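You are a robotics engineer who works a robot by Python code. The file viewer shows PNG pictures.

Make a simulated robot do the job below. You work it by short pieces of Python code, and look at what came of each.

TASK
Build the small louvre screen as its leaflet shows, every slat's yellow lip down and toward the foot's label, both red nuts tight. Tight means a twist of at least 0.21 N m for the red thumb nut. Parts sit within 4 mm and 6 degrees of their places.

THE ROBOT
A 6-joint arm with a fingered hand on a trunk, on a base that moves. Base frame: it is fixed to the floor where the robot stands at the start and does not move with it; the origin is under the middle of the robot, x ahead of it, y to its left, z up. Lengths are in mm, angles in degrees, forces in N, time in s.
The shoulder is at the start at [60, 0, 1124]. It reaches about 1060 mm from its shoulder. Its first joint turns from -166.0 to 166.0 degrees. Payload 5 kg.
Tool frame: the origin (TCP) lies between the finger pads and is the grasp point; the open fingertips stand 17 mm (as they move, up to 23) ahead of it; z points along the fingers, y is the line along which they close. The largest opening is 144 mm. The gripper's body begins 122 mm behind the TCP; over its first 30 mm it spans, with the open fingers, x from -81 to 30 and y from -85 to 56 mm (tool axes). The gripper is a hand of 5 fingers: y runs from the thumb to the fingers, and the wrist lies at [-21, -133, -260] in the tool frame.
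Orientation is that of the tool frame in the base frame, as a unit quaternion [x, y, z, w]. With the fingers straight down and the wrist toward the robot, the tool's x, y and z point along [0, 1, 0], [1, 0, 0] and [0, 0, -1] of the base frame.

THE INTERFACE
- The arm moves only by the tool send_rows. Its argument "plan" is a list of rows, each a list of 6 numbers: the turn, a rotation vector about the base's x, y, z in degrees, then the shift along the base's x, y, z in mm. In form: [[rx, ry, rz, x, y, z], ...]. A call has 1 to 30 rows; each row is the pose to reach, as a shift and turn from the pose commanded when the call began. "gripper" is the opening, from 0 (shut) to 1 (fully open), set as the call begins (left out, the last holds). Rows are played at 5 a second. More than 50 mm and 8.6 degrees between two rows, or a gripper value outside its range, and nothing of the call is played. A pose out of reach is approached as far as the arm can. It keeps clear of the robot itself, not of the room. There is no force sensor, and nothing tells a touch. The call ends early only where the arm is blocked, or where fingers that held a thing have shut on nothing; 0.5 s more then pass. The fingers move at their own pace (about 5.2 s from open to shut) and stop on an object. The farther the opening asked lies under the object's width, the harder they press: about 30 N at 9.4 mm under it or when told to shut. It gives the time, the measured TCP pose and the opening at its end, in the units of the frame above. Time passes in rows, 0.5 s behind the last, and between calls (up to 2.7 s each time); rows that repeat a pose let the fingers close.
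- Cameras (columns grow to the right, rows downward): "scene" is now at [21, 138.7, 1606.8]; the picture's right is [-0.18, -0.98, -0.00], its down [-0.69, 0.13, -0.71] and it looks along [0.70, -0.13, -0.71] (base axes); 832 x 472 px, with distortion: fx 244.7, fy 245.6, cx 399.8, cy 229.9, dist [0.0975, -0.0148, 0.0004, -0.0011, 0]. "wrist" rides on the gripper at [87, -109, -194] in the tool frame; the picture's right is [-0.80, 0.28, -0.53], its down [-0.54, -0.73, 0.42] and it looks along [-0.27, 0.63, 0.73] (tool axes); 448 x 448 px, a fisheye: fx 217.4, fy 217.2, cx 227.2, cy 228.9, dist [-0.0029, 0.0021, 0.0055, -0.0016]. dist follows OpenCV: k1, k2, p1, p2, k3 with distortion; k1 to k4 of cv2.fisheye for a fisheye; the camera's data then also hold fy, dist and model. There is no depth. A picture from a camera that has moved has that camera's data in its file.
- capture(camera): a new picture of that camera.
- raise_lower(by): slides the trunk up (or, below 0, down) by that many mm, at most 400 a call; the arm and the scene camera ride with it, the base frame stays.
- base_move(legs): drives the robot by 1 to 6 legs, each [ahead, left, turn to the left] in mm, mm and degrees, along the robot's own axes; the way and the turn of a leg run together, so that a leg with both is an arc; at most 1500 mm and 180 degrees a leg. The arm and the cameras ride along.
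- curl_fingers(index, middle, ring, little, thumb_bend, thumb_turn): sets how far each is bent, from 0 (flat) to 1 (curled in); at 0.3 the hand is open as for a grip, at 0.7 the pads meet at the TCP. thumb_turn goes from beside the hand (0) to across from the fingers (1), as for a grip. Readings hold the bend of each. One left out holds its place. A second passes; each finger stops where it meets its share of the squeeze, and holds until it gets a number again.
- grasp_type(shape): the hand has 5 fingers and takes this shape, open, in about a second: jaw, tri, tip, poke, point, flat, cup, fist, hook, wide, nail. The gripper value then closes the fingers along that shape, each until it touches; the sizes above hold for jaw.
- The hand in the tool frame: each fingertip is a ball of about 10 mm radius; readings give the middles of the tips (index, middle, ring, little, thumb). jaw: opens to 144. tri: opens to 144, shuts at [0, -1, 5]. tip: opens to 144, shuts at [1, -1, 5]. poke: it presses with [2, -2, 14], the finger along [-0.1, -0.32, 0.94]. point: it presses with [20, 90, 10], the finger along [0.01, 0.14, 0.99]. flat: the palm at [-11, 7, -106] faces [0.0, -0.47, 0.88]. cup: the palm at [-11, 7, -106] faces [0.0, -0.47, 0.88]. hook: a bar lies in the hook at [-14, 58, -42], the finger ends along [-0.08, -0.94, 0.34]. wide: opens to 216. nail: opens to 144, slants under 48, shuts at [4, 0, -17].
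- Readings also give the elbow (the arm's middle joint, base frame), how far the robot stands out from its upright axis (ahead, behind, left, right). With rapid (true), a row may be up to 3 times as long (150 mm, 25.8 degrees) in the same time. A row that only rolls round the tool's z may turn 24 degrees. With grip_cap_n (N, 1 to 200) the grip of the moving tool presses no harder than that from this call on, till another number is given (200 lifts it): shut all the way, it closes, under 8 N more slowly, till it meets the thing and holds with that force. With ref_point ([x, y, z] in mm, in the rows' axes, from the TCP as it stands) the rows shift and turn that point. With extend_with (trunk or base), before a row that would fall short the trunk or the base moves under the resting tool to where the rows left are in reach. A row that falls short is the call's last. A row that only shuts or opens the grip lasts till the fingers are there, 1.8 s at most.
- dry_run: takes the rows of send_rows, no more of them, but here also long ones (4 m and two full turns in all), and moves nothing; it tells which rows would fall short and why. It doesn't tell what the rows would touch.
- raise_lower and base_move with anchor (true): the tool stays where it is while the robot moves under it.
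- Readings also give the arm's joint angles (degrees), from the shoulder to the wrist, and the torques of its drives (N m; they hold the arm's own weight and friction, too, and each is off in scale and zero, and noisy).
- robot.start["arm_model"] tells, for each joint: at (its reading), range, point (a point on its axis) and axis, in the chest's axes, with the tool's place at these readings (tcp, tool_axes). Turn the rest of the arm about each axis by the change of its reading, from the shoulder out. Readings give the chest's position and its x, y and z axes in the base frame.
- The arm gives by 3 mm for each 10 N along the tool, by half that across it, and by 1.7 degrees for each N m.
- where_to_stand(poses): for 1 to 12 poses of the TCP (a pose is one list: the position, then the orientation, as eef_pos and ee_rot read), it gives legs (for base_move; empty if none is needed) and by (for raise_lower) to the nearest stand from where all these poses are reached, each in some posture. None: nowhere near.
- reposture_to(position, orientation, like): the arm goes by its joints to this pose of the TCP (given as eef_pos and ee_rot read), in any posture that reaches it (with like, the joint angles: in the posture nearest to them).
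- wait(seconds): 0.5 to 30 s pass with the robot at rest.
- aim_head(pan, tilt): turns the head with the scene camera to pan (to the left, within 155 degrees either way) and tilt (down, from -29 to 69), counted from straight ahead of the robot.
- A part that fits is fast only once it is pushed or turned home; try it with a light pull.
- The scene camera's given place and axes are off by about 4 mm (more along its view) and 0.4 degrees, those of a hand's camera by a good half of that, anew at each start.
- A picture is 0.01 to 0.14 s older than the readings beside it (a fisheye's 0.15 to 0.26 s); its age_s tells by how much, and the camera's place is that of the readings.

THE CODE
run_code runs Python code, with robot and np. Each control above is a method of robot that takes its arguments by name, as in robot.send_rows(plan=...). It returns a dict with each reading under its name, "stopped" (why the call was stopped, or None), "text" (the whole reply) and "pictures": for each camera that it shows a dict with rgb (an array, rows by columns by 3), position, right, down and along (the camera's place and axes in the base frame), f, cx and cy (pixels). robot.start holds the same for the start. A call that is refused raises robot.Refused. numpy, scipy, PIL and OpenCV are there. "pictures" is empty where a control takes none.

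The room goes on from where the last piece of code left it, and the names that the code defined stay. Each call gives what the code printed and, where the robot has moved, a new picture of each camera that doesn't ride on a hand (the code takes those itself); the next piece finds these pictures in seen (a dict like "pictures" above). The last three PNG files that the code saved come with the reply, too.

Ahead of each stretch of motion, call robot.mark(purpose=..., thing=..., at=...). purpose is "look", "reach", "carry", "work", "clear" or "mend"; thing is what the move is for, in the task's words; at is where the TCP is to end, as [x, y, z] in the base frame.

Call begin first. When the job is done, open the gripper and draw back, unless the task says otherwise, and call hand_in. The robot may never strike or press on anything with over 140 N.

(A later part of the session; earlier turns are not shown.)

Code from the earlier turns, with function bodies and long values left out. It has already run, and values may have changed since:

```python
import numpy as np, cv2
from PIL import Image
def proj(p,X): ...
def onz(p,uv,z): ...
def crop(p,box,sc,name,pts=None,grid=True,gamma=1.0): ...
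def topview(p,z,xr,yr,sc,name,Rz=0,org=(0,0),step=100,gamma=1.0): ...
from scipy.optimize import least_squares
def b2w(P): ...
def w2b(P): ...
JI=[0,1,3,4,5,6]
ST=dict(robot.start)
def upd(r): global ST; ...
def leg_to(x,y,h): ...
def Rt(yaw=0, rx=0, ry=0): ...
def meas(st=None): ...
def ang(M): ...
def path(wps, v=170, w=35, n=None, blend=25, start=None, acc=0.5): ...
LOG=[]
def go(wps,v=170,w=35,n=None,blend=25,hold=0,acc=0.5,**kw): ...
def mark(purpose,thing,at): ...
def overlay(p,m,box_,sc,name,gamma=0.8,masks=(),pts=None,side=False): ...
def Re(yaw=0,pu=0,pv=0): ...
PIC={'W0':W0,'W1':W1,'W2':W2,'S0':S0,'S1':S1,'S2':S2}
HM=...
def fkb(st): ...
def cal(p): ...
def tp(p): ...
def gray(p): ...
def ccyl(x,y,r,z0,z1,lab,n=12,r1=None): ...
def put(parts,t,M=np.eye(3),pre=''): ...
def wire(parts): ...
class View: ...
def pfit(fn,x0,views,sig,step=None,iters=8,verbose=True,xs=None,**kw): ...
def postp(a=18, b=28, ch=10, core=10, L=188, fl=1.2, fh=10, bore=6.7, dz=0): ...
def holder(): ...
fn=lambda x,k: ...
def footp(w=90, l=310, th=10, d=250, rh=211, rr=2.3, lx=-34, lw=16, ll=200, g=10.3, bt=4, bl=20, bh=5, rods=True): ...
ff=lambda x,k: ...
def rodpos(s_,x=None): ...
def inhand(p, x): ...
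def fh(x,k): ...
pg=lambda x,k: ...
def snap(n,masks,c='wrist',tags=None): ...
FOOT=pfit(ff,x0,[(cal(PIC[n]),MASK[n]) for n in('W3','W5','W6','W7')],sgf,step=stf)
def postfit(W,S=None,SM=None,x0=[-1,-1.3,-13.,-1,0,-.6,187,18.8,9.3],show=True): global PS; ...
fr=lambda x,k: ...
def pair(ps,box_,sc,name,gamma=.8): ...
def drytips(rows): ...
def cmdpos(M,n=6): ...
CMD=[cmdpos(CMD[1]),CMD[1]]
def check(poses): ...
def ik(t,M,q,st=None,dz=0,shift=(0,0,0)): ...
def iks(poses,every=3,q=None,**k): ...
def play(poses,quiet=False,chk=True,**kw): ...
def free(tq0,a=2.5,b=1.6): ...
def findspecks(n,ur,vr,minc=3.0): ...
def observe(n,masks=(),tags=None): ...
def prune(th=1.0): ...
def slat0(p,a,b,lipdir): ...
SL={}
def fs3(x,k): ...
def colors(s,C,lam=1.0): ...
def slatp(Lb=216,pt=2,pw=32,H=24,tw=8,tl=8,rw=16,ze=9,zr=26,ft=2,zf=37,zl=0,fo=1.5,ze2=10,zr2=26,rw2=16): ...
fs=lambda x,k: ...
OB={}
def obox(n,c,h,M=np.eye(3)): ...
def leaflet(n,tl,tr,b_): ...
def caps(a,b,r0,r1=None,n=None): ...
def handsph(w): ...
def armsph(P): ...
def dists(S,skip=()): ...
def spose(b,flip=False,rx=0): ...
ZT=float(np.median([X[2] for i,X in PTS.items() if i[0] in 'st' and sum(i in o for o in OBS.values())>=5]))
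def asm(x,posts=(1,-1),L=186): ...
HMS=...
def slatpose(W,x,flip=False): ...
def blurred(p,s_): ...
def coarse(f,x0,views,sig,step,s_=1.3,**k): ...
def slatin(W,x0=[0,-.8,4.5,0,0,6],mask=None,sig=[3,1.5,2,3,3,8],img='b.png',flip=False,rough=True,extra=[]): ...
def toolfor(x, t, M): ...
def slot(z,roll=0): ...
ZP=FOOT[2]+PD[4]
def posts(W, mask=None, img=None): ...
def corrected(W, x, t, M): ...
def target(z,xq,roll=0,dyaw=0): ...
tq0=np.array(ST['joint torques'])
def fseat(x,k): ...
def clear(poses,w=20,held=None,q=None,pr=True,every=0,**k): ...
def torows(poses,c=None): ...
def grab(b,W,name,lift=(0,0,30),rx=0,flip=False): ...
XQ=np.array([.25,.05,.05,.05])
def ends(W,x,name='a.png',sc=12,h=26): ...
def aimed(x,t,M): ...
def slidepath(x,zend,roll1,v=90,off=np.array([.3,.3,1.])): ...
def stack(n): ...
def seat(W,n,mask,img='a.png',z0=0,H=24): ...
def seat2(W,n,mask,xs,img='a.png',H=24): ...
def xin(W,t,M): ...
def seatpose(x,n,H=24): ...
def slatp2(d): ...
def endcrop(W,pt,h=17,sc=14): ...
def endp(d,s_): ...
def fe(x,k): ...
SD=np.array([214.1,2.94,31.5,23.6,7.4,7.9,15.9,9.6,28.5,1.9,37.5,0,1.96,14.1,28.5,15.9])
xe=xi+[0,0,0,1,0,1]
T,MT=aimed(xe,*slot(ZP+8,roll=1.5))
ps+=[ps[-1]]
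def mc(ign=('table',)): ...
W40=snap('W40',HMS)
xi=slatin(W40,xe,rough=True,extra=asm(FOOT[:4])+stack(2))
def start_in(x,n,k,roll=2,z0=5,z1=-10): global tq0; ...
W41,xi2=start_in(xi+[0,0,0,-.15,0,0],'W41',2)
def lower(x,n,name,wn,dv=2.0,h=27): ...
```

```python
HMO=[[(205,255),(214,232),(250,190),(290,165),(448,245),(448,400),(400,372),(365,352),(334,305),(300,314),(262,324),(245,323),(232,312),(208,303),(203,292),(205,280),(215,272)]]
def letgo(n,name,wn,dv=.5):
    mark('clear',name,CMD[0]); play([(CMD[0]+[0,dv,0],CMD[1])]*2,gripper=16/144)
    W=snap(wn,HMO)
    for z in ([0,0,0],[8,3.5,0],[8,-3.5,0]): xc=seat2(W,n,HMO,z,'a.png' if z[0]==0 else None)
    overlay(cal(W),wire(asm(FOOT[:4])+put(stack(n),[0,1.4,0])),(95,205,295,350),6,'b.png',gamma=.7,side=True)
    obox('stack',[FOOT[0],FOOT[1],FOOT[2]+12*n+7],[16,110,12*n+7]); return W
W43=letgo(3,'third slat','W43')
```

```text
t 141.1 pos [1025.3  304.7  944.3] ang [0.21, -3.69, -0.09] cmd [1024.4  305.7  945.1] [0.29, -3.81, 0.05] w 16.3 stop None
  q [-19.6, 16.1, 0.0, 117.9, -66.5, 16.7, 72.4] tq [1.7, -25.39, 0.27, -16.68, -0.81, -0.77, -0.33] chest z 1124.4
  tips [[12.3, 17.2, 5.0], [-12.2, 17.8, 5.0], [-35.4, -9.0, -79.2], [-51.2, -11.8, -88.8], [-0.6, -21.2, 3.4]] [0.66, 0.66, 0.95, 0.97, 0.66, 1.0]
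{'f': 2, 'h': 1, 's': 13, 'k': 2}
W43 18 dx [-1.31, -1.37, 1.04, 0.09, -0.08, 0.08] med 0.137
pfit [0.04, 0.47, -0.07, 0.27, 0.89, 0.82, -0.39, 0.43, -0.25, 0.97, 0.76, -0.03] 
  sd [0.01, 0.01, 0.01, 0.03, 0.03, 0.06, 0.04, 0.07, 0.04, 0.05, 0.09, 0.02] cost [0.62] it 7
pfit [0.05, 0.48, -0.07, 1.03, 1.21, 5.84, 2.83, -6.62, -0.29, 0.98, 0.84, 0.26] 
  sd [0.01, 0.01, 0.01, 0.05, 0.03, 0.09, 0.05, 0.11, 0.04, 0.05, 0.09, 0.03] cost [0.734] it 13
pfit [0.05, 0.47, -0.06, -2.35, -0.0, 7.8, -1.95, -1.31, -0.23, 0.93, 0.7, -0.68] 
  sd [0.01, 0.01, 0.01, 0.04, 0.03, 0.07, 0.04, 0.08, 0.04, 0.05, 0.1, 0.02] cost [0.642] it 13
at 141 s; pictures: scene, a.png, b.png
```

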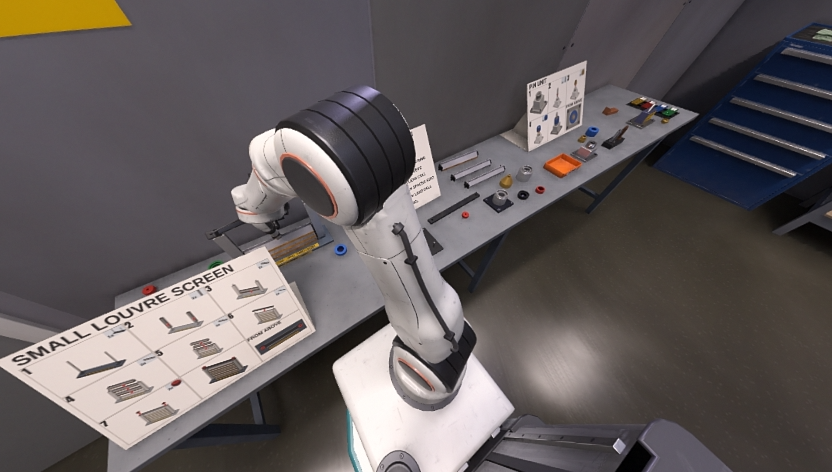

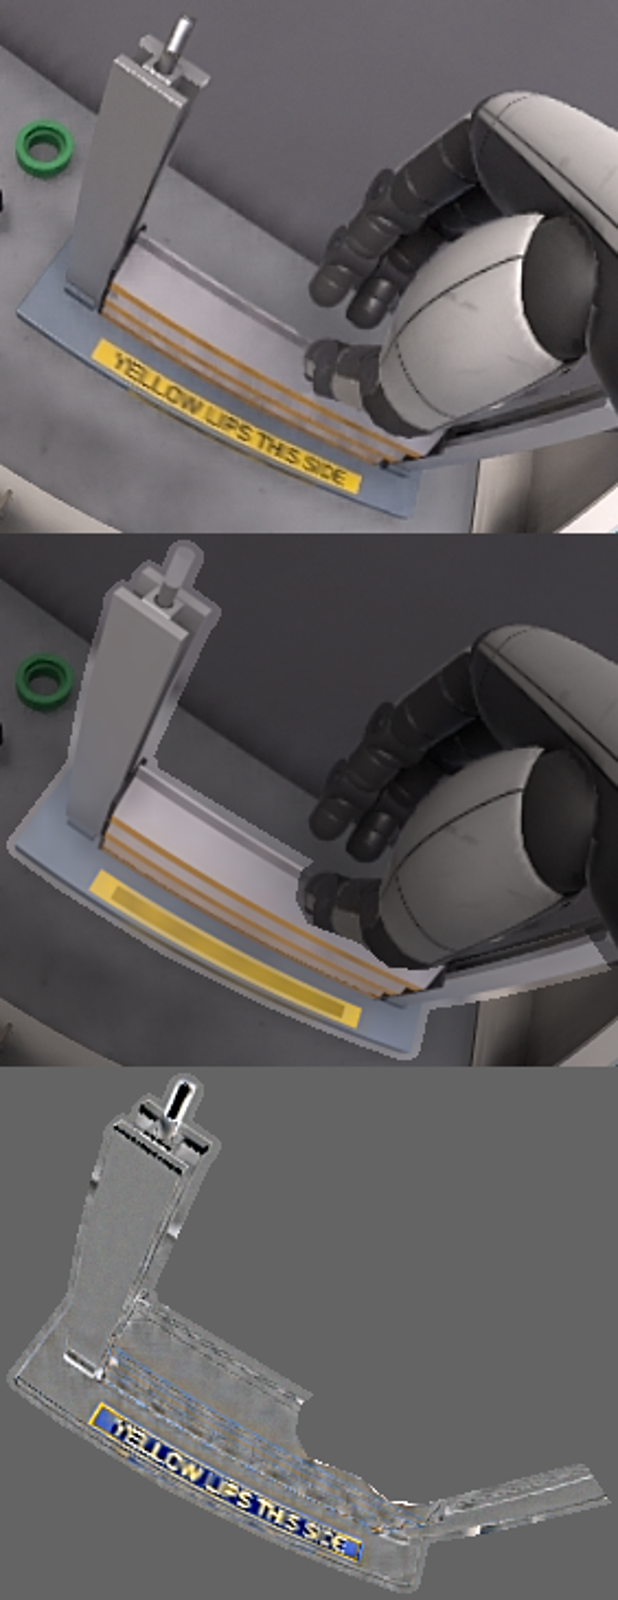

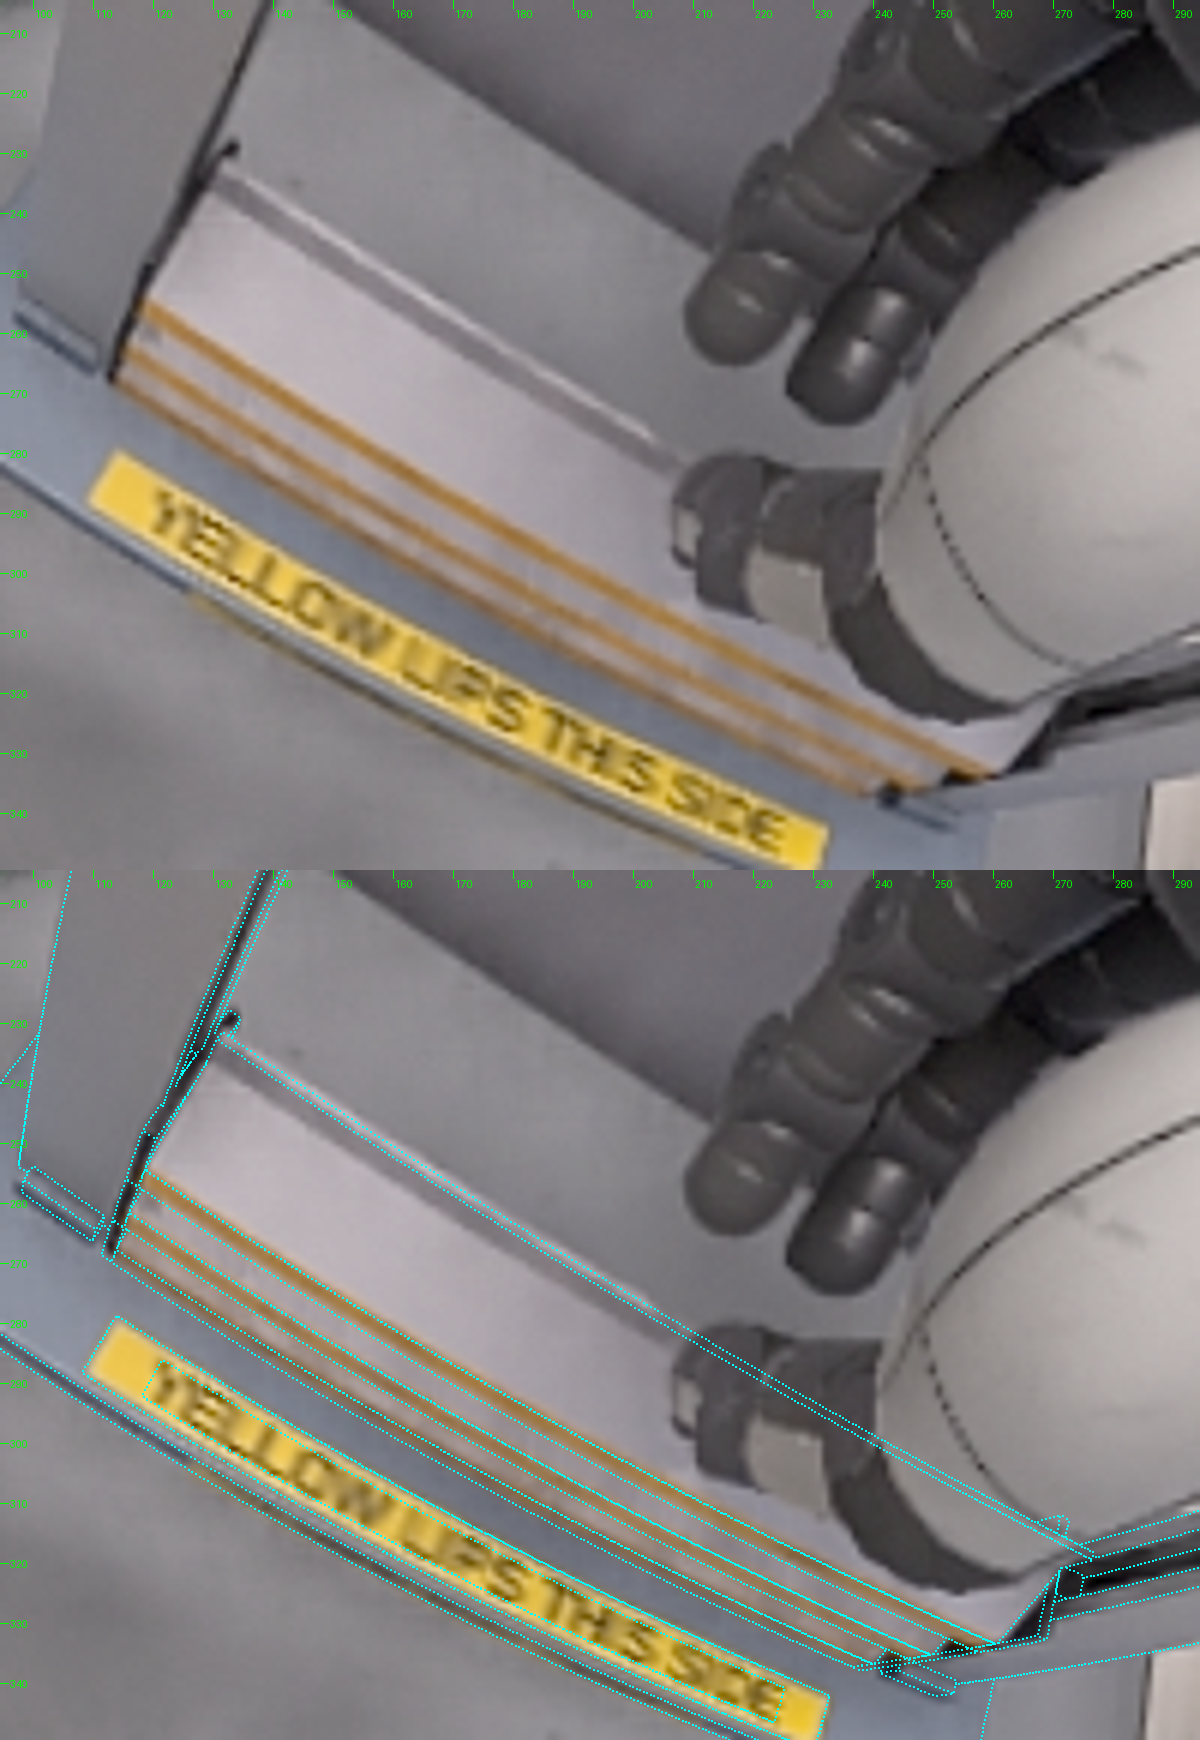

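```python
def qat(t,M,qg,**k):
    q,e,P=ik(np.array(t,float),M,np.array(qg,float),**k); return q[JI].round().tolist(),round(e,1)
for sh in ((0,-250,0),(0,-300,0),(0,-350,0),(30,-280,0)):
    print(sh)
    print(' D',qat(*spose('D'),[36,50,0,60,-45,100,125],shift=sh))
    print(' E',qat(*spose('E',rx=8),[36,50,0,60,-45,100,125],shift=sh),qat(spose('E',rx=8)[0]+[0,0,80],spose('E',rx=8)[1],[36,50,0,60,-45,100,125],shift=sh))
    print(' F',qat(*spose('F'),[40,40,0,80,60,50,-70],shift=sh))
    print(' foot',qat([1024,303,1062],Rt(0,-5),[-45,30,0,80,-60,50,50],shift=sh),qat([1024,303,968],Rt(0,-5),[-45,30,0,80,-60,50,50],shift=sh))
for rx in (4,6,8,10,12):
    g,M=spose('E',rx=rx); clear([(g,M)],q=np.array([36.,50,0,60,-45,100,125]),shift=(0,-300,0),pr=False,w=28); print('E',rx,clear.best)
for rx in (0,-4,-8,-12,-16):
  for w in (2,14,28):
    g,M=spose('F',rx=rx); clear([(g,M)],q=np.array([40.,40,0,80,60,50,-70]),shift=(0,-300,0),pr=False,w=w); print('F',rx,w,clear.best)
S11=snap('S11',[],'scene'); crop(S11,(400,110,600,300),6,'a.png',gamma=.6)
topview(cal(S11),ZT,(600,1250),(-900,-150),1.6,'b.png',gamma=.6,step=50)
```

```text
(0, -250, 0)
 D ([37.0, 75.0, 29.0, -72.0, 136.0, 94.0], np.float64(0.0))
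 E ([35.0, 83.0, 12.0, -70.0, 140.0, 92.0], np.float64(2.3)) ([35.0, 77.0, 12.0, -79.0, 151.0, 82.0], np.float64(4.1))
 F ([43.0, 55.0, 66.0, 30.0, 41.0, -78.0], np.float64(0.0))
 foot ([-43.0, 26.0, 86.0, -55.0, 50.0, 55.0], np.float64(0.0)) ([-43.0, 32.0, 91.0, -63.0, 42.0, 70.0], np.float64(0.0))
(0, -300, 0)
 D ([34.0, 65.0, 48.0, -62.0, 124.0, 108.0], np.float64(0.0))
 E ([32.0, 69.0, 38.0, -56.0, 122.0, 110.0], np.float64(0.0)) ([32.0, 65.0, 35.0, -64.0, 135.0, 100.0], np.float64(0.0))
 F ([40.0, 49.0, 76.0, 35.0, 35.0, -78.0], np.float64(0.0))
 foot ([-46.0, 32.0, 77.0, -56.0, 56.0, 54.0], np.float64(0.0)) ([-46.0, 37.0, 82.0, -61.0, 47.0, 68.0], np.float64(0.0))
(0, -350, 0)
 D ([31.0, 59.0, 59.0, -56.0, 117.0, 116.0], np.float64(0.0))
 E ([28.0, 62.0, 51.0, -50.0, 115.0, 119.0], np.float64(0.0)) ([28.0, 57.0, 49.0, -56.0, 126.0, 111.0], np.float64(0.0))
 F ([36.0, 45.0, 85.0, 40.0, 29.0, -78.0], np.float64(0.0))
 foot ([-49.0, 39.0, 66.0, -57.0, 62.0, 52.0], np.float64(0.0)) ([-49.0, 43.0, 72.0, -60.0, 52.0, 64.0], np.float64(0.0))
(30, -280, 0)
 D ([37.0, 62.0, 54.0, -60.0, 118.0, 109.0], np.float64(0.0))
 E ([34.0, 64.0, 47.0, -53.0, 116.0, 113.0], np.float64(0.0)) ([34.0, 60.0, 44.0, -60.0, 127.0, 104.0], np.float64(0.0))
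 F ([43.0, 48.0, 79.0, 37.0, 36.0, -83.0], np.float64(0.0))
 foot ([-47.0, 26.0, 86.0, -58.0, 54.0, 58.0], np.float64(0.0)) ([-47.0, 32.0, 91.0, -64.0, 45.0, 73.0], np.float64(0.0))
E 4 {('hand', 'wall'): (37, 0), ('hand', 'table'): (21, 0), ('arm', 'wall'): (-15, 0)}
E 6 {('hand', 'table'): (20, 0), ('arm', 'wall'): (-5, 0)}
E 8 {('hand', 'table'): (19, 0), ('arm', 'wall'): (4, 0)}
E 10 {('hand', 'table'): (18, 0), ('arm', 'wall'): (14, 0)}
E 12 {('hand', 'table'): (18, 0), ('arm', 'wall'): (24, 0)}
F 0 2 {('hand', 'wall'): (-5, 0), ('hand', 'table'): (23, 0)}
F 0 14 {('hand', 'wall'): (-9, 0), ('hand', 'table'): (23, 0)}
F 0 28 {('hand', 'wall'): (-14, 0), ('hand', 'table'): (23, 0)}
F -4 2 {('hand', 'wall'): (-2, 0), ('hand', 'table'): (23, 0)}
F -4 14 {('hand', 'wall'): (-6, 0), ('hand', 'table'): (23, 0)}
F -4 28 {('hand', 'wall'): (-12, 0), ('hand', 'table'): (23, 0)}
F -8 2 {('hand', 'wall'): (1, 0), ('hand', 'table'): (23, 0)}
F -8 14 {('hand', 'wall'): (-3, 0), ('hand', 'table'): (22, 0)}
F -8 28 {('hand', 'wall'): (-9, 0), ('hand', 'table'): (21, 0)}
F -12 2 {('hand', 'wall'): (4, 0), ('hand', 'table'): (22, 0)}
F -12 14 {('hand', 'wall'): (0, 0), ('hand', 'table'): (21, 0)}
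F -12 28 {('hand', 'wall'): (-5, 0), ('hand', 'table'): (19, 0)}
F -16 2 {('hand', 'wall'): (8, 0), ('hand', 'table'): (21, 0)}
F -16 14 {('hand', 'wall'): (3, 0), ('hand', 'table'): (20, 0)}
F -16 28 {('hand', 'wall'): (-2, 0), ('hand', 'table'): (18, 0)}
{'o': 12, 'oo': 10, 'l': 38, 'f': 1, 'h': 1, 'k': 2}
S11 64 dx [-0.14, -0.05, -0.04, -0.0, 0.01, -0.0] med 0.025
at 141 s; pictures: a.png, b.png
```

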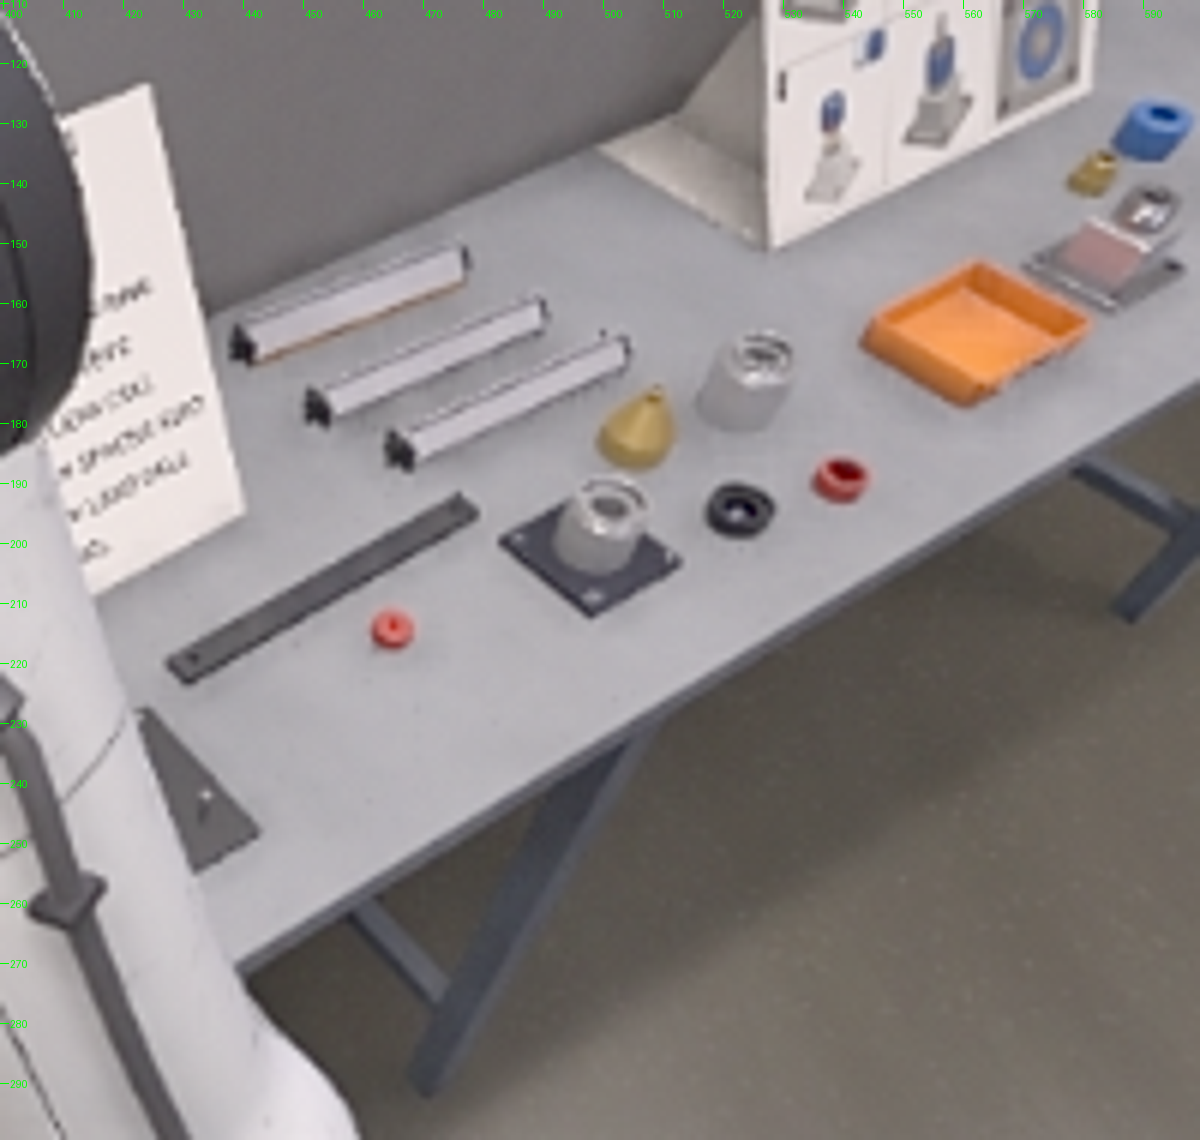

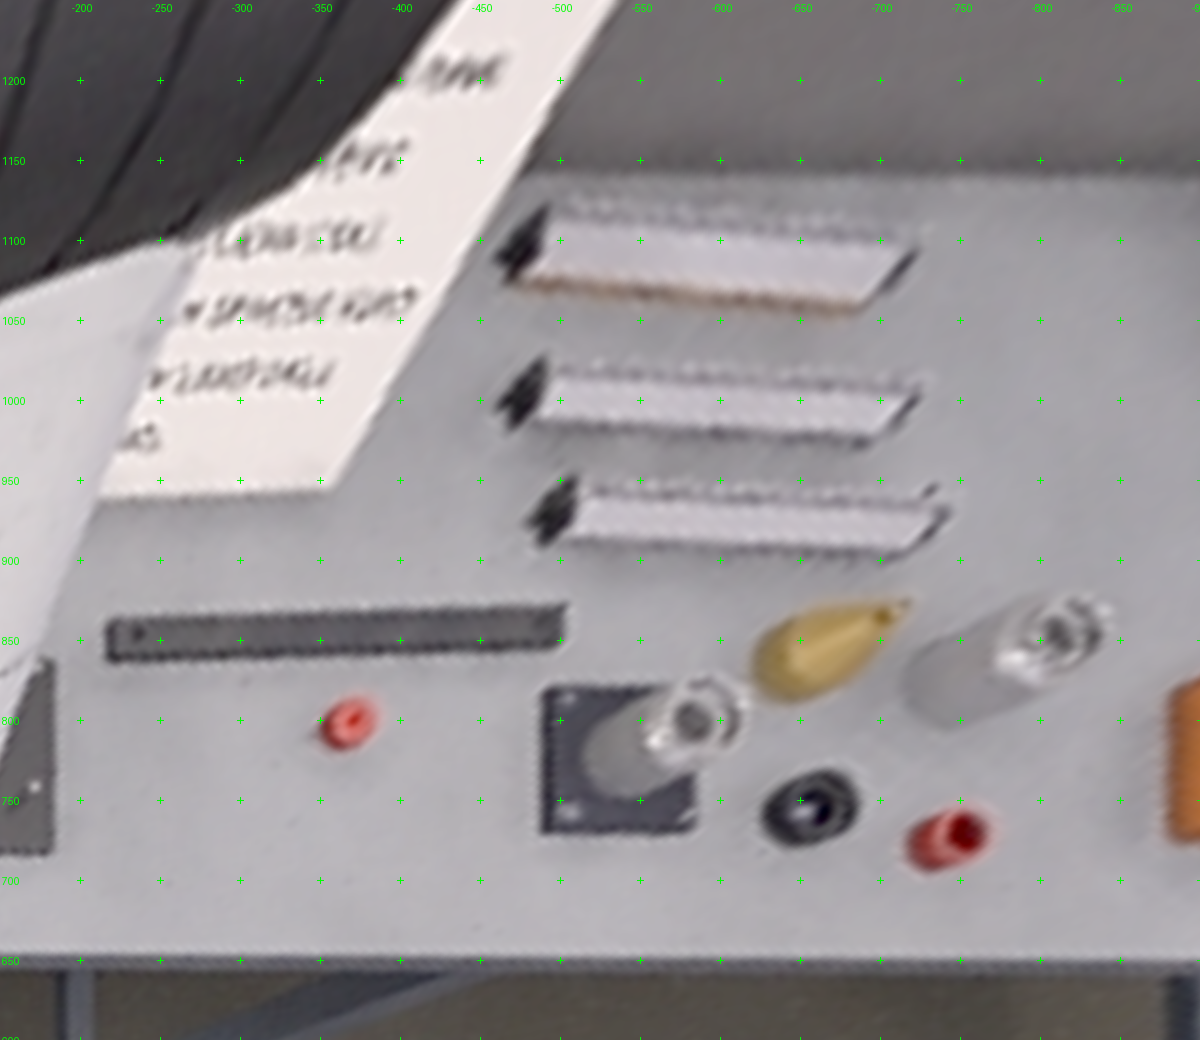

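```python
def wallview(p,u,vr,zr,sc):
    vs=np.arange(vr[1],vr[0],-1/sc); zs=np.arange(zr[1],zr[0],-1/sc); Z,V=np.meshgrid(zs,vs,indexing='ij')
    uv=proj(p,np.stack([np.full_like(Z,u),V,Z],-1)).astype(np.float32)
    return cv2.remap(p['rgb'],uv[...,0],uv[...,1],cv2.INTER_CUBIC)
names=['S0','S2','S10','W0','W14','W18','W19','W20','W21']
for n in names: print(n,PIC[n]['position'])
ims=[np.clip(wallview(cal(PIC[n]),1150,(-700,900),(800,1900),.4)*1.8,0,255).astype(np.uint8) for n in names]
Image.fromarray(np.concatenate([np.concatenate(ims[i:i+3],1) for i in (0,3,6)],0)).save('a.png')
```

```text
S0 [ -15.6  139.4 1606.8]
S2 [ 385.2  237.8 1597. ]
S10 [ 386.6  241.3 1596.7]
W0 [ 315.3 -391.4 1259.9]
W14 [ 629.   -61.7 1194.7]
W18 [ 907.9  265.8 1200.9]
W19 [ 702.6  127.8 1076.3]
W20 [ 702.5  137.  1053.4]
W21 [ 705.5  108.2 1109.8]
at 141 s; pictures: a.png
```

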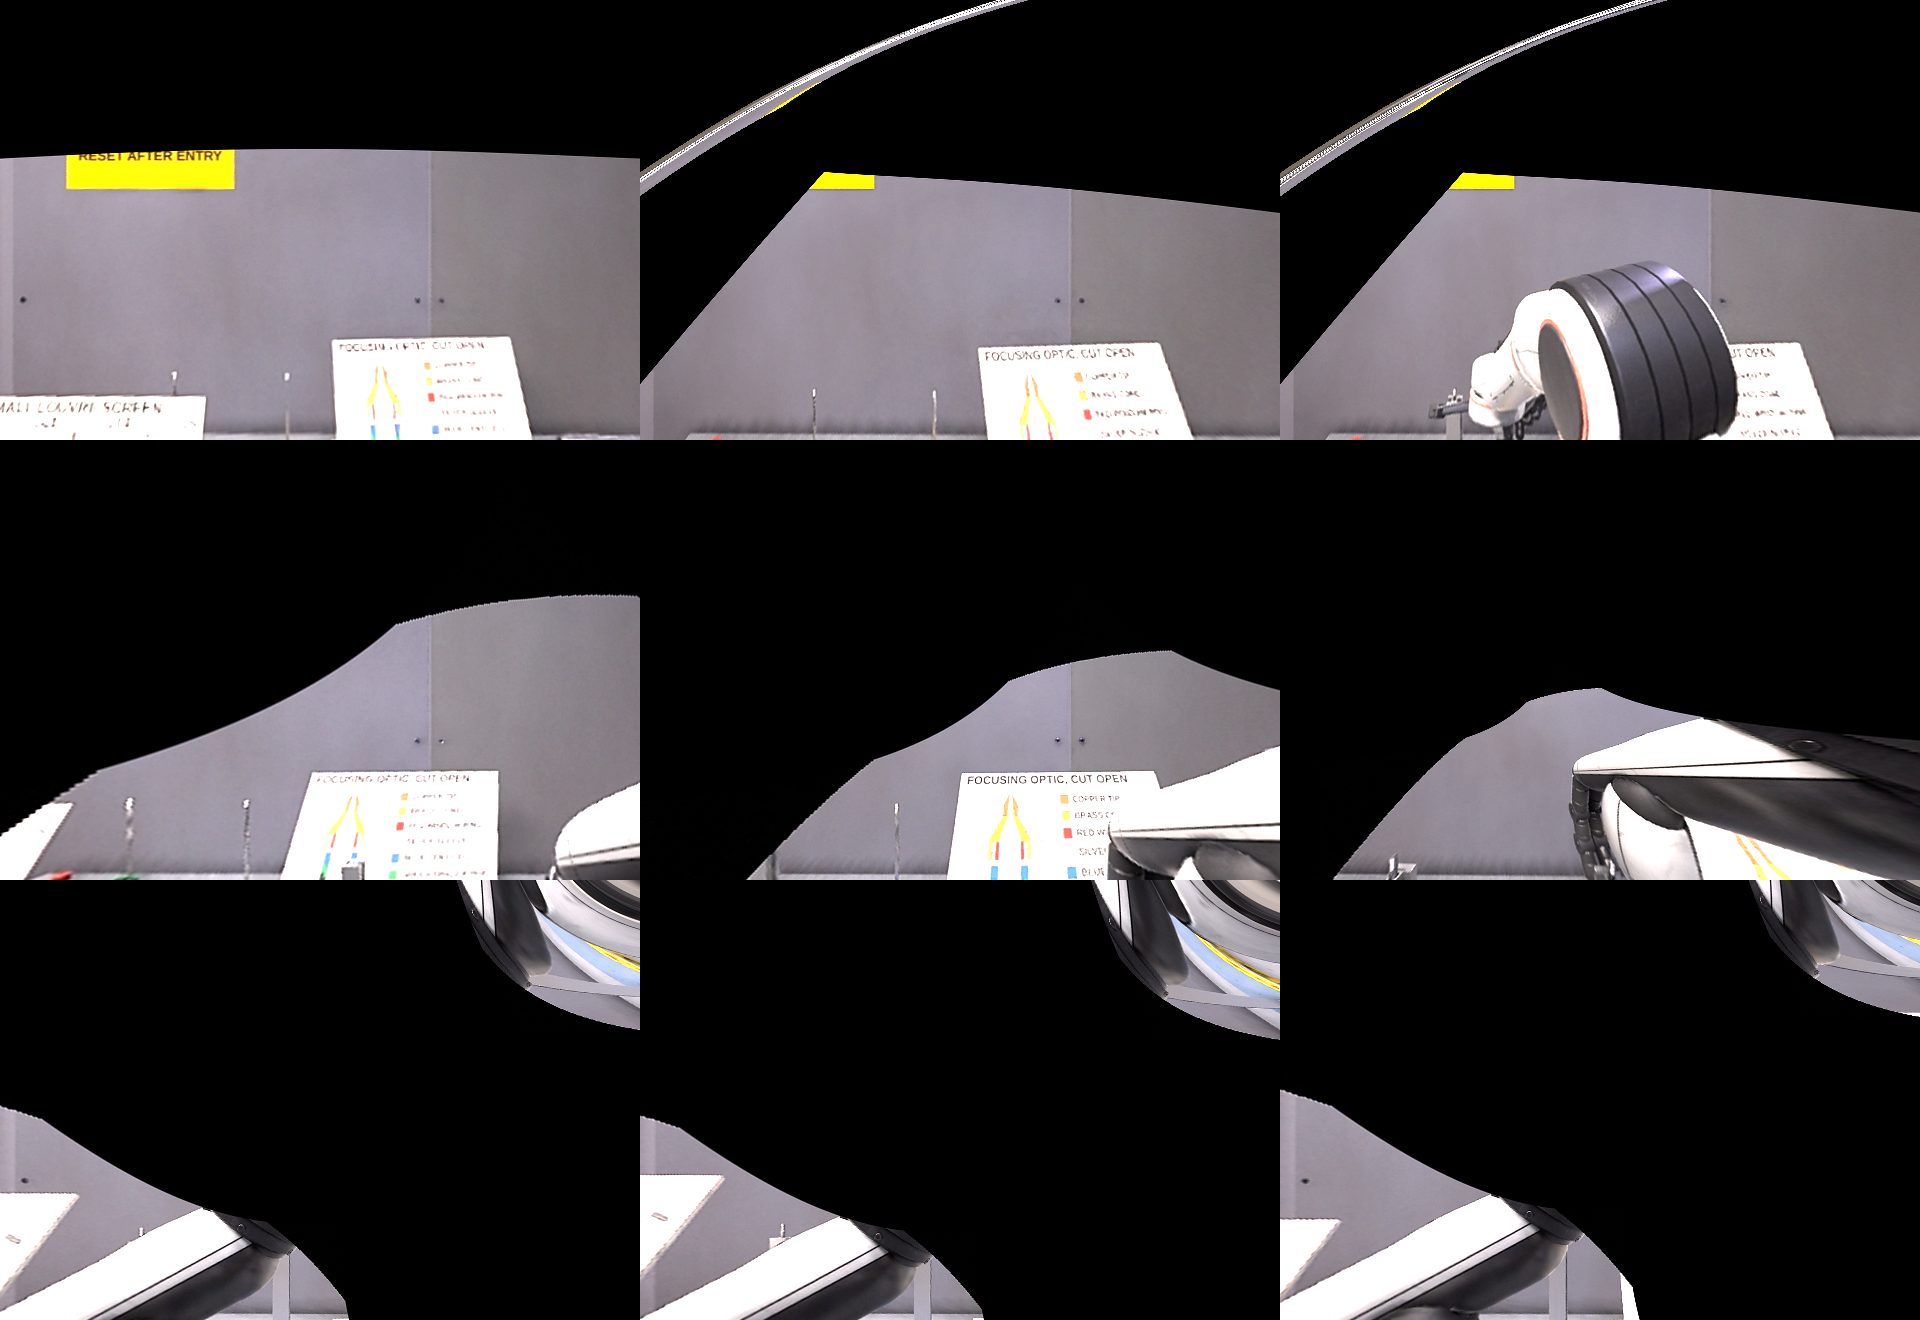

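```python
def darkspot(p,X,r=3):
    q=proj(p,X); c=q.round().astype(int); g=p['rgb'].astype(float).mean(2)
    for it in range(2):
        w=g[c[1]-r:c[1]+r+1,c[0]-r:c[0]+r+1]; d=np.maximum(np.median(w)-w-3,0); yy,xx=np.mgrid[-r:r+1,-r:r+1]
        q=c+np.array([(d*xx).sum(),(d*yy).sum()])/max(d.sum(),1e-6); c=q.round().astype(int)
    return q,d.max()
for X,ns in (((1150,-145,1148),['S0','S2','W0','W14','W13']),((1150,-204,1148),['S0','S2','S10','W0','W14','W13']),((1150,842,1150),['S0','W19','W21'])):
    ob=[(cal(PIC[n]),*darkspot(cal(PIC[n]),np.array(X,float))) for n in ns]
    s_=least_squares(lambda x:np.concatenate([proj(p,x)-q for p,q,d in ob]),np.array(X,float),loss='soft_l1',f_scale=.2); print(s_.x,np.abs(s_.fun).max().round(2),np.sqrt(np.diag(np.linalg.inv(s_.jac.T@s_.jac)))*.15)
for n in ['S8','S7','S4']: print(n,PIC[n].get('cmd',[0])[0])
print([ (round(l[0]['width']),l[0]['stands out'],l[1][0].round().tolist(),ang(l[1][1]).round().tolist()) for l in LOG[-4:]])
```

```text
[1149.1 -143.1 1149.6] 0.18 [0.9 0.3 0.3]
[1147.8 -203.  1149.9] 0.35 [0.9 0.3 0.3]
[1154.5  846.1 1149.6] 0.16 [0.9 0.9 0.4]
S8 [1024.1  305.1 1061.9]
S7 [1018.3  178.  1224.5]
S4 [1021.2  428.7 1269.1]
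[(1, [707.0, 319.0, 319.0, 319.0], [1025.0, 303.0, 1063.0], [-2.0, -3.0, -0.0]), (1, [707.0, 319.0, 319.0, 319.0], [1025.0, 302.0, 1045.0], [0.0, -4.0, 1.0]), (1, [707.0, 319.0, 319.0, 319.0], [1024.0, 305.0, 945.0], [0.0, -4.0, 0.0]), (16, [715.0, 319.0, 319.0, 319.0], [1024.0, 306.0, 945.0], [0.0, -4.0, 0.0])]
at 141 s; pictures: none, as the robot has not moved
```

```python
print('leg foot',onz(cal(S11),np.array([[471.,292.],[468.5,289.5],[473.5,289.]]),0))
OB['wall']=(np.array([1149.6+100,0,1200.]),np.array([100,3000,1200.]),Re(-0.337))
def ext(st,cmd):
    t,M=cmd; q,e,P=ik(t,M,np.array(st['joint angles']),st=st); H=handsph(max(st['width'],0)); a=armsph(P); b=w2b(np.r_[st['robot x, y, heading'][:2],0])
    return round(st['stands out'][0]+b[0],1),round(((H[:,:3]@M.T+t)[:,0]+H[:,3]).max(),1),round((a[:,0]+a[:,3]).max(),1)
for l in LOG[-30:]: print(round(l[0]['width']),l[1][0].round().tolist(),ang(l[1][1]).round().tolist(),ext(*l))
```

```text
leg foot [[ 692.2 -558.9    0. ]
 [ 714.6 -557.3    0. ]
 [ 698.7 -588.6    0. ]]
25 [1017.0, 179.0, 1007.0] [-1.0, 0.0, 0.0] (np.float64(1093.7), np.float64(1095.6), np.float64(968.1))
32 [788.0, 239.0, 882.0] [91.0, 0.0, 0.0] (np.float64(875.7), np.float64(869.0), np.float64(872.1))
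12 [792.0, 247.0, 859.0] [91.0, 0.0, 0.0] (np.float64(876.7), np.float64(872.4), np.float64(875.2))
0 [792.0, 247.0, 859.0] [91.0, 0.0, 0.0] (np.float64(876.7), np.float64(872.4), np.float64(875.2))
0 [792.0, 219.0, 914.0] [91.0, 0.0, 0.0] (np.float64(878.7), np.float64(872.4), np.float64(875.5))
0 [1024.0, 305.0, 1062.0] [-3.0, -5.0, -0.0] (np.float64(1085.7), np.float64(1091.2), np.float64(958.1))
0 [1024.0, 304.0, 1050.0] [-5.0, -5.0, -1.0] (np.float64(1084.7), np.float64(1090.9), np.float64(955.6))
0 [1025.0, 307.0, 1046.0] [-5.0, -5.0, -1.0] (np.float64(1085.7), np.float64(1091.9), np.float64(956.6))
0 [1027.0, 306.0, 869.0] [-5.0, 1.0, -1.0] (np.float64(1092.7), np.float64(1097.9), np.float64(981.3))
27 [1023.0, 309.0, 911.0] [-5.0, 2.0, 0.0] (np.float64(1101.7), np.float64(1104.4), np.float64(979.4))
27 [797.0, 48.0, 880.0] [154.0, 0.0, 0.0] (np.float64(991.7), np.float64(925.0), np.float64(981.6))
14 [797.0, 49.0, 857.0] [154.0, 0.0, 0.0] (np.float64(992.7), np.float64(925.3), np.float64(982.2))
1 [797.0, 49.0, 857.0] [154.0, 0.0, 0.0] (np.float64(992.7), np.float64(925.3), np.float64(982.2))
0 [797.0, 49.0, 882.0] [154.0, 0.0, 0.0] (np.float64(990.8), np.float64(925.3), np.float64(981.8))
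1 [1024.0, 302.0, 1061.0] [-1.0, -6.0, -1.0] (np.float64(1083.7), np.float64(1089.6), np.float64(952.0))
1 [1026.0, 302.0, 1049.0] [-1.0, -6.0, -1.0] (np.float64(1087.7), np.float64(1092.1), np.float64(954.0))
1 [1024.0, 303.0, 1042.0] [-2.0, -6.0, -0.0] (np.float64(1085.8), np.float64(1090.4), np.float64(952.0))
2 [1026.0, 303.0, 890.0] [-2.0, -1.0, -1.0] (np.float64(1091.6), np.float64(1096.3), np.float64(973.0))
2 [1026.0, 305.0, 893.0] [-2.0, -1.0, -1.0] (np.float64(1091.7), np.float64(1096.2), np.float64(973.0))
2 [1028.0, 308.0, 892.0] [-3.0, -0.0, -4.0] (np.float64(1092.7), np.float64(1097.8), np.float64(976.6))
0 [1025.0, 304.0, 928.0] [-2.0, -4.0, -1.0] (np.float64(1087.7), np.float64(1092.6), np.float64(961.3))
0 [1025.0, 307.0, 927.0] [-2.0, -4.0, -5.0] (np.float64(1086.7), np.float64(1092.3), np.float64(960.3))
16 [1025.0, 307.0, 927.0] [-2.0, -4.0, -5.0] (np.float64(1093.7), np.float64(1098.0), np.float64(960.2))
28 [694.0, -318.0, 880.0] [179.0, 0.0, 0.0] (np.float64(887.7), np.float64(834.8), np.float64(886.2))
14 [694.0, -316.0, 860.0] [179.0, 0.0, 0.0] (np.float64(887.7), np.float64(834.9), np.float64(886.1))
0 [694.0, -316.0, 860.0] [179.0, 0.0, 0.0] (np.float64(887.7), np.float64(834.9), np.float64(886.1))
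1 [1025.0, 303.0, 1063.0] [-2.0, -3.0, -0.0] (np.float64(1087.7), np.float64(1092.7), np.float64(963.2))
1 [1025.0, 302.0, 1045.0] [0.0, -4.0, 1.0] (np.float64(1087.7), np.float64(1092.2), np.float64(963.0))
1 [1024.0, 305.0, 945.0] [0.0, -4.0, 0.0] (np.float64(1087.7), np.float64(1091.6), np.float64(962.0))
16 [1024.0, 306.0, 945.0] [0.0, -4.0, 0.0] (np.float64(1095.8), np.float64(1097.3), np.float64(962.0))
at 141 s; pictures: none, as the robot has not moved
```

```python
for b in 'DEF': obox('slat'+b,[*SL[b][:2],ZT+19],[16,118,19],Re(SL[b][2]))
obox('sleeve',[820,-735,862],[25,25,42]); obox('pinleaf',[1020,-1130,955],[90,210,135])
g,M=spose('D'); yD=SL['D'][2]-360; P0=g+[0,330,75]
ps=path([(np.array([972,298,978.]),Rt(-24,-1)),(np.array([880,205,992.]),Rt(-64)),(np.array([860,-30,975.]),Rt(-122)),(P0,M)],v=190,w=41,blend=30)
qe=clear(ps,w=30); print(mc(('table','stack')))
for s_ in (0,-110,-220,-330): clear([(P0+[0,s_,0],M)],w=30,q=qe,shift=(0,s_,0),pr=False); print(s_,clear.best)
clear(ps,w=30,pr=False); assert mc(('table','stack'))>18
mark('reach','fourth slat',g); play(ps,gripper=28/144)
x0_,y0_,h0_=ST['robot x, y, heading']; d=b2w(np.array([0,-330.,0])); leg=leg_to(x0_+d[0],y0_+d[1],h0_); print(leg)
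r=upd(robot.base_move(legs=[leg])); print(r['text'])
print(meas()[0],ang(meas()[1]))
```

```text
25 rows;  clear {('hand', 'postR'): (21, 5), ('hand', 'stack'): (15, 0), ('hand', 'rodR'): (34, 5), ('hand', 'louvre'): (38, 6), ('hand', 'optic'): (33, 24)} 
  qmin [-28.1   3.4  53.9 -66.3  18.   73.1] qmax [ 32.3  55.6 125.  -58.  129.6 109.9] qend [ 32.3  55.6  53.9 -64.4 129.6 104.6] maxstep [ 4.8  6.3 10.1  2.1  8.8  3.8]
21
0 {('hand', 'optic'): (33, 0)}
-110 {}
-220 {('arm', 'wall'): (40, 0)}
-330 {('arm', 'wall'): (39, 0)}
t 147.2 pos [ 915.  -262.6  934.5] ang [177.75, 0.04, -0.25] cmd [ 915.  -264.1  932.9] [177.64, 0.0, 0.0] w 25.9 stop None
  q [32.2, 54.8, 0.0, 54.7, -64.2, 129.5, 104.8] tq [1.4, -36.95, -0.09, -14.34, -1.36, 0.3, -0.18] chest z 1124.3
  tips [[12.3, 23.2, 6.3], [-12.4, 23.7, 5.6], [-35.4, -9.0, -79.2], [-52.5, -11.9, -88.5], [0.5, -25.1, 4.9]] [0.62, 0.62, 0.95, 0.96, 0.63, 1.0]
[-1.151914967023854, -329.99798952707084, 0.0]
time_s: 149.5
eef_pos: [730.2, -815.5, 935.0]
ee_rot: [-0.592, 0.806, 0.001, 0.002]
width: 25.9
shape: tri
bend: [0.62, 0.62, 0.95, 0.96, 0.63, 1.0]
fingertips: [[12.3, 23.2, 6.3], [-12.4, 23.7, 5.6], [-35.4, -9.0, -79.2], [-52.5, -11.9, -88.5], [0.5, -25.1, 4.9]]
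joint angles: [32.1, 54.8, 0.0, 54.8, -64.2, 129.6, 104.7]
joint torques: [2.59, -35.52, 0.23, -15.69, -1.53, 0.29, -0.23]
elbow: [585.3, -541.5, 1294.9]
trunk travel left (down, up): [-533.0, 57.0]
robot x, y, heading: [319.1, -299.8, -14.6]
stands out: [723.0, 319.0, 319.0, 504.0]
chest position: [317.4, -300.8, 1123.0]
chest axes: [[0.967, -0.2547, -0.0013], [0.2547, 0.967, 0.0003], [0.0012, -0.0007, 1.0]]
head pan, tilt: [-33.9, 52.0]
[ 916.4 -598.7  935. ] [177.6   0.   -0.3]
at 149 s; pictures: scene
```

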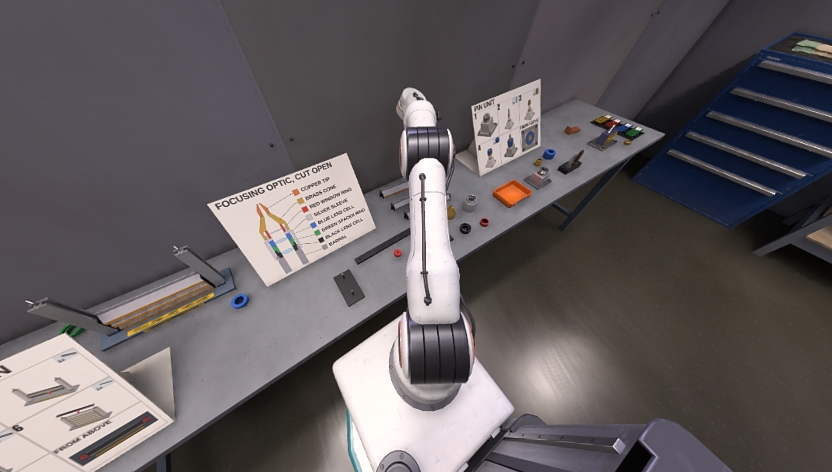

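```python
Mx=Re(-.08)@CMD[1]; CMD=[cmdpos(Mx),Mx]; print(CMD[0])
S12=snap('S12',[],'scene')
W44=snap('W44',HM); print(tp(W44)[0]-CMD[0])
Image.fromarray(W44['rgb']).resize((896,896),Image.BICUBIC).save('a.png')
overlay(cal(W44),wire(sum([fs(SL[b],0) for b in 'DEF'],[])),(60,220,320,448),5,'b.png')
```

```text
[ 915.2 -598.6  933.9]
{'o': 86, 'oo': 59, 'l': 7, 'f': 2, 'h': 3, 'c': 1, 'k': 1}
S12 159 dx [-1.01, 0.55, 0.04, 0.03, 0.04, 0.0] med 0.028
{'o': 37, 'oo': 26}
W44 63 dx [-1.35, -0.5, 2.72, -0.03, 0.06, -0.01] med 0.099
[-1.1  0.1 -1. ]
at 149 s; pictures: scene, a.png, b.png
```

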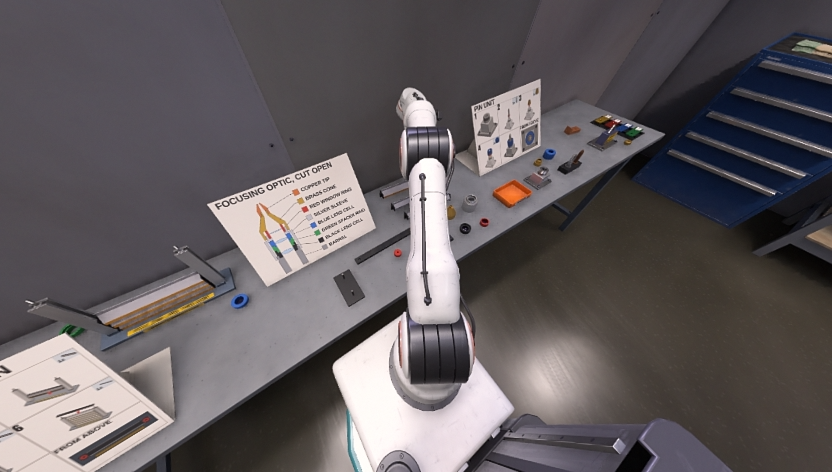

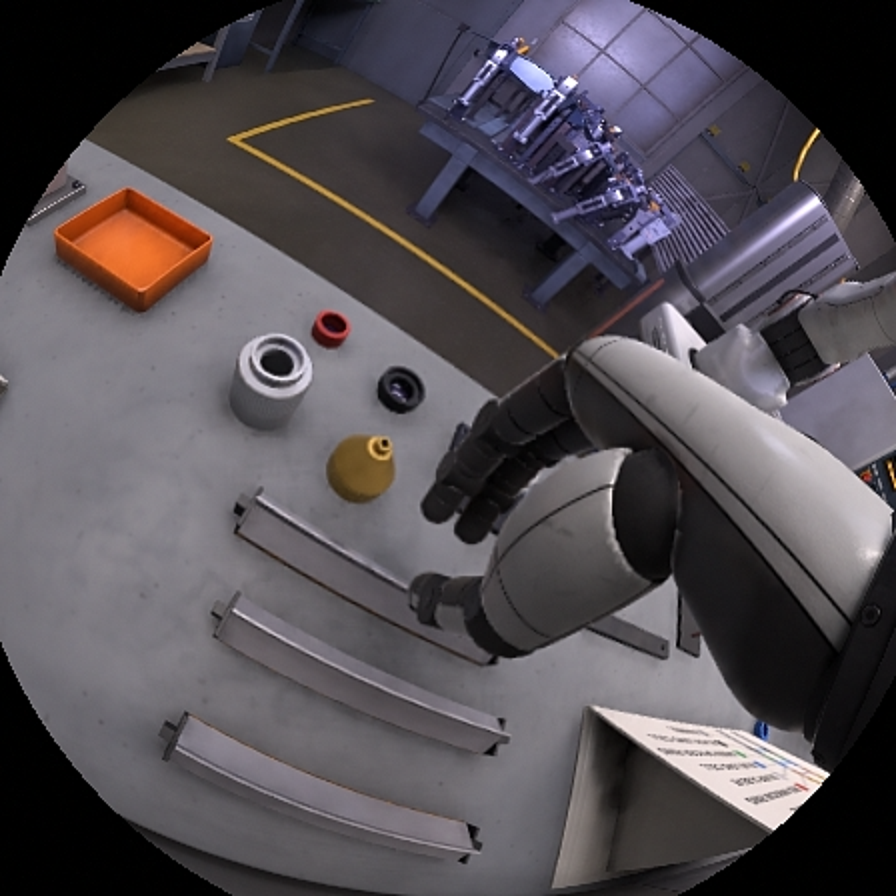

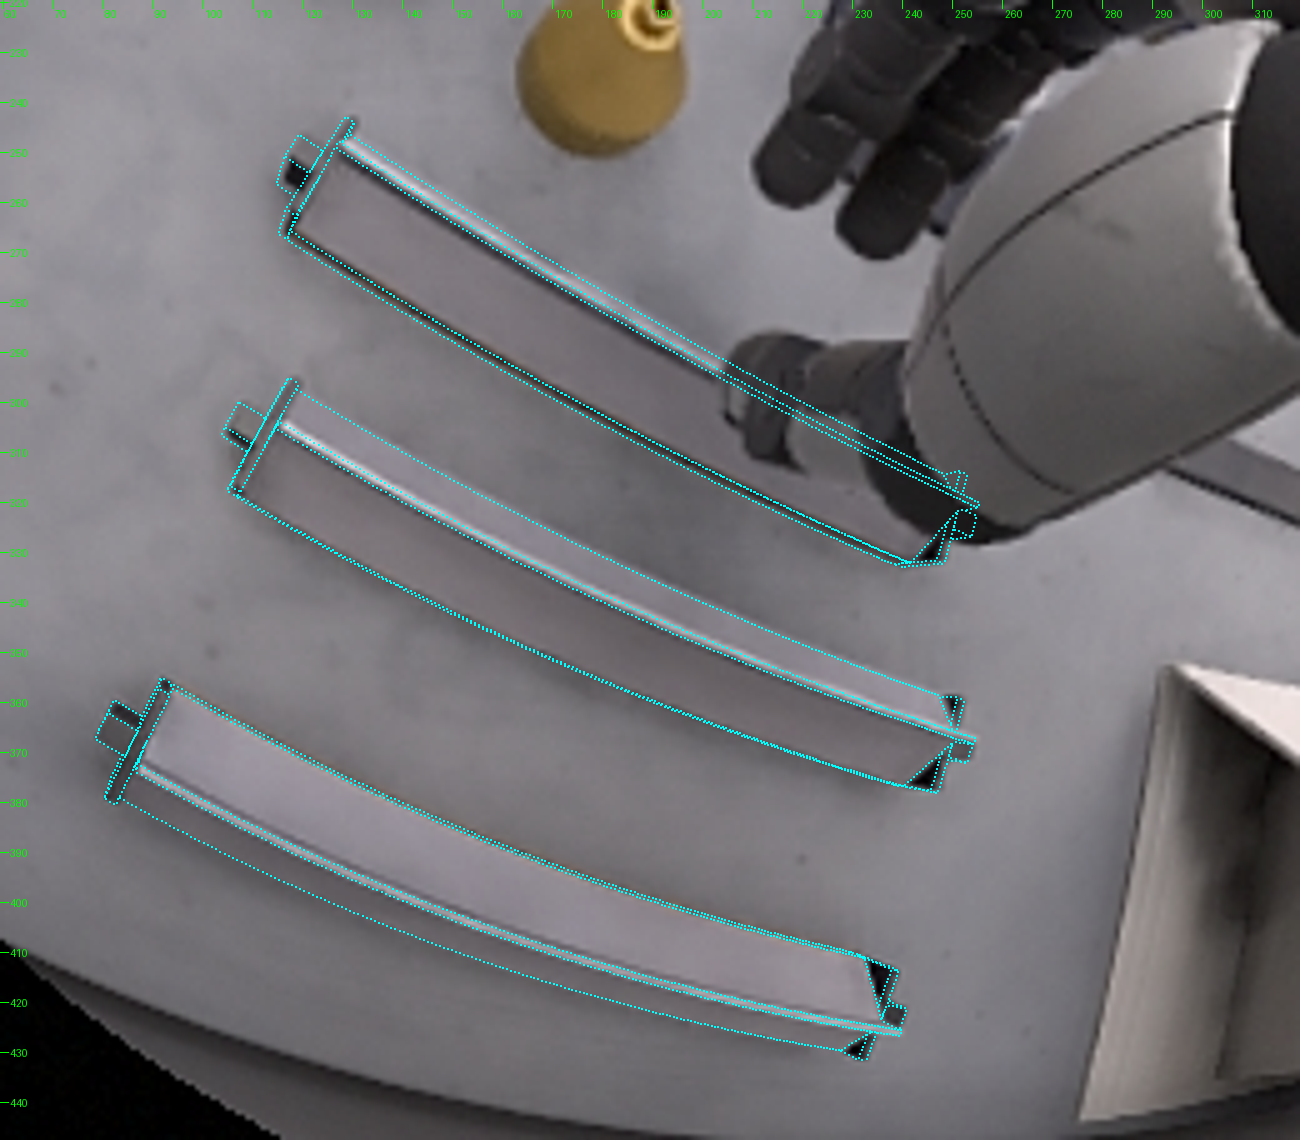

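```python
fz=lambda x,k: put(slatp(*SD),[x[0],x[1],x[3]],Re(x[2]))
for b in 'DEF':
    print(b,SL[b]); pfit(fz,np.r_[SL[b],ZT],[(cal(W44),HM)],[2,2,1,2],step=[.4,.4,.3,.4]); SL[b]=pfit(fs,SL[b],[(cal(W44),HM)],[2,2,1],step=[.4,.4,.3])
def tri2(obs,X0):
    s_=least_squares(lambda x:np.concatenate([proj(cal(p),x)-q for p,q in obs]),np.array(X0,float)); return s_.x.round(1),np.abs(s_.fun).max().round(2)
print('cone tip',tri2([(W44,np.array([190.5,221.5])),(S11,np.array([508.5,175.3]))],[835,-640,880]))
crop(W44,(150,200,215,260),10,'a.png')
```

```text
D [ 917.5 -594.2  177.6]
pfit [916.54, -593.05, 177.53, 819.57] 
  sd [0.05, 0.04, 0.02, 0.12] cost [0.279] it 7
pfit [916.58, -593.05, 177.53] 
  sd [0.02, 0.04, 0.02] cost [0.279] it 5
E [ 988.6 -575.2  177. ]
pfit [987.92, -574.17, 177.03, 819.65] 
  sd [0.01, 0.04, 0.01, 0.07] cost [0.215] it 4
pfit [987.93, -574.17, 177.03] 
  sd [0.01, 0.03, 0.01] cost [0.215] it 3
F [1076.3 -573.7   -4.5]
pfit [1076.17, -573.37, -4.59, 819.77] 
  sd [0.02, 0.03, 0.01, 0.06] cost [0.234] it 2
pfit [1076.19, -573.34, -4.58] 
  sd [0.01, 0.03, 0.01] cost [0.236] it 2
cone tip (array([ 833.7, -643.3,  872.7]), np.float64(0.5))
at 149 s; pictures: a.png
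```

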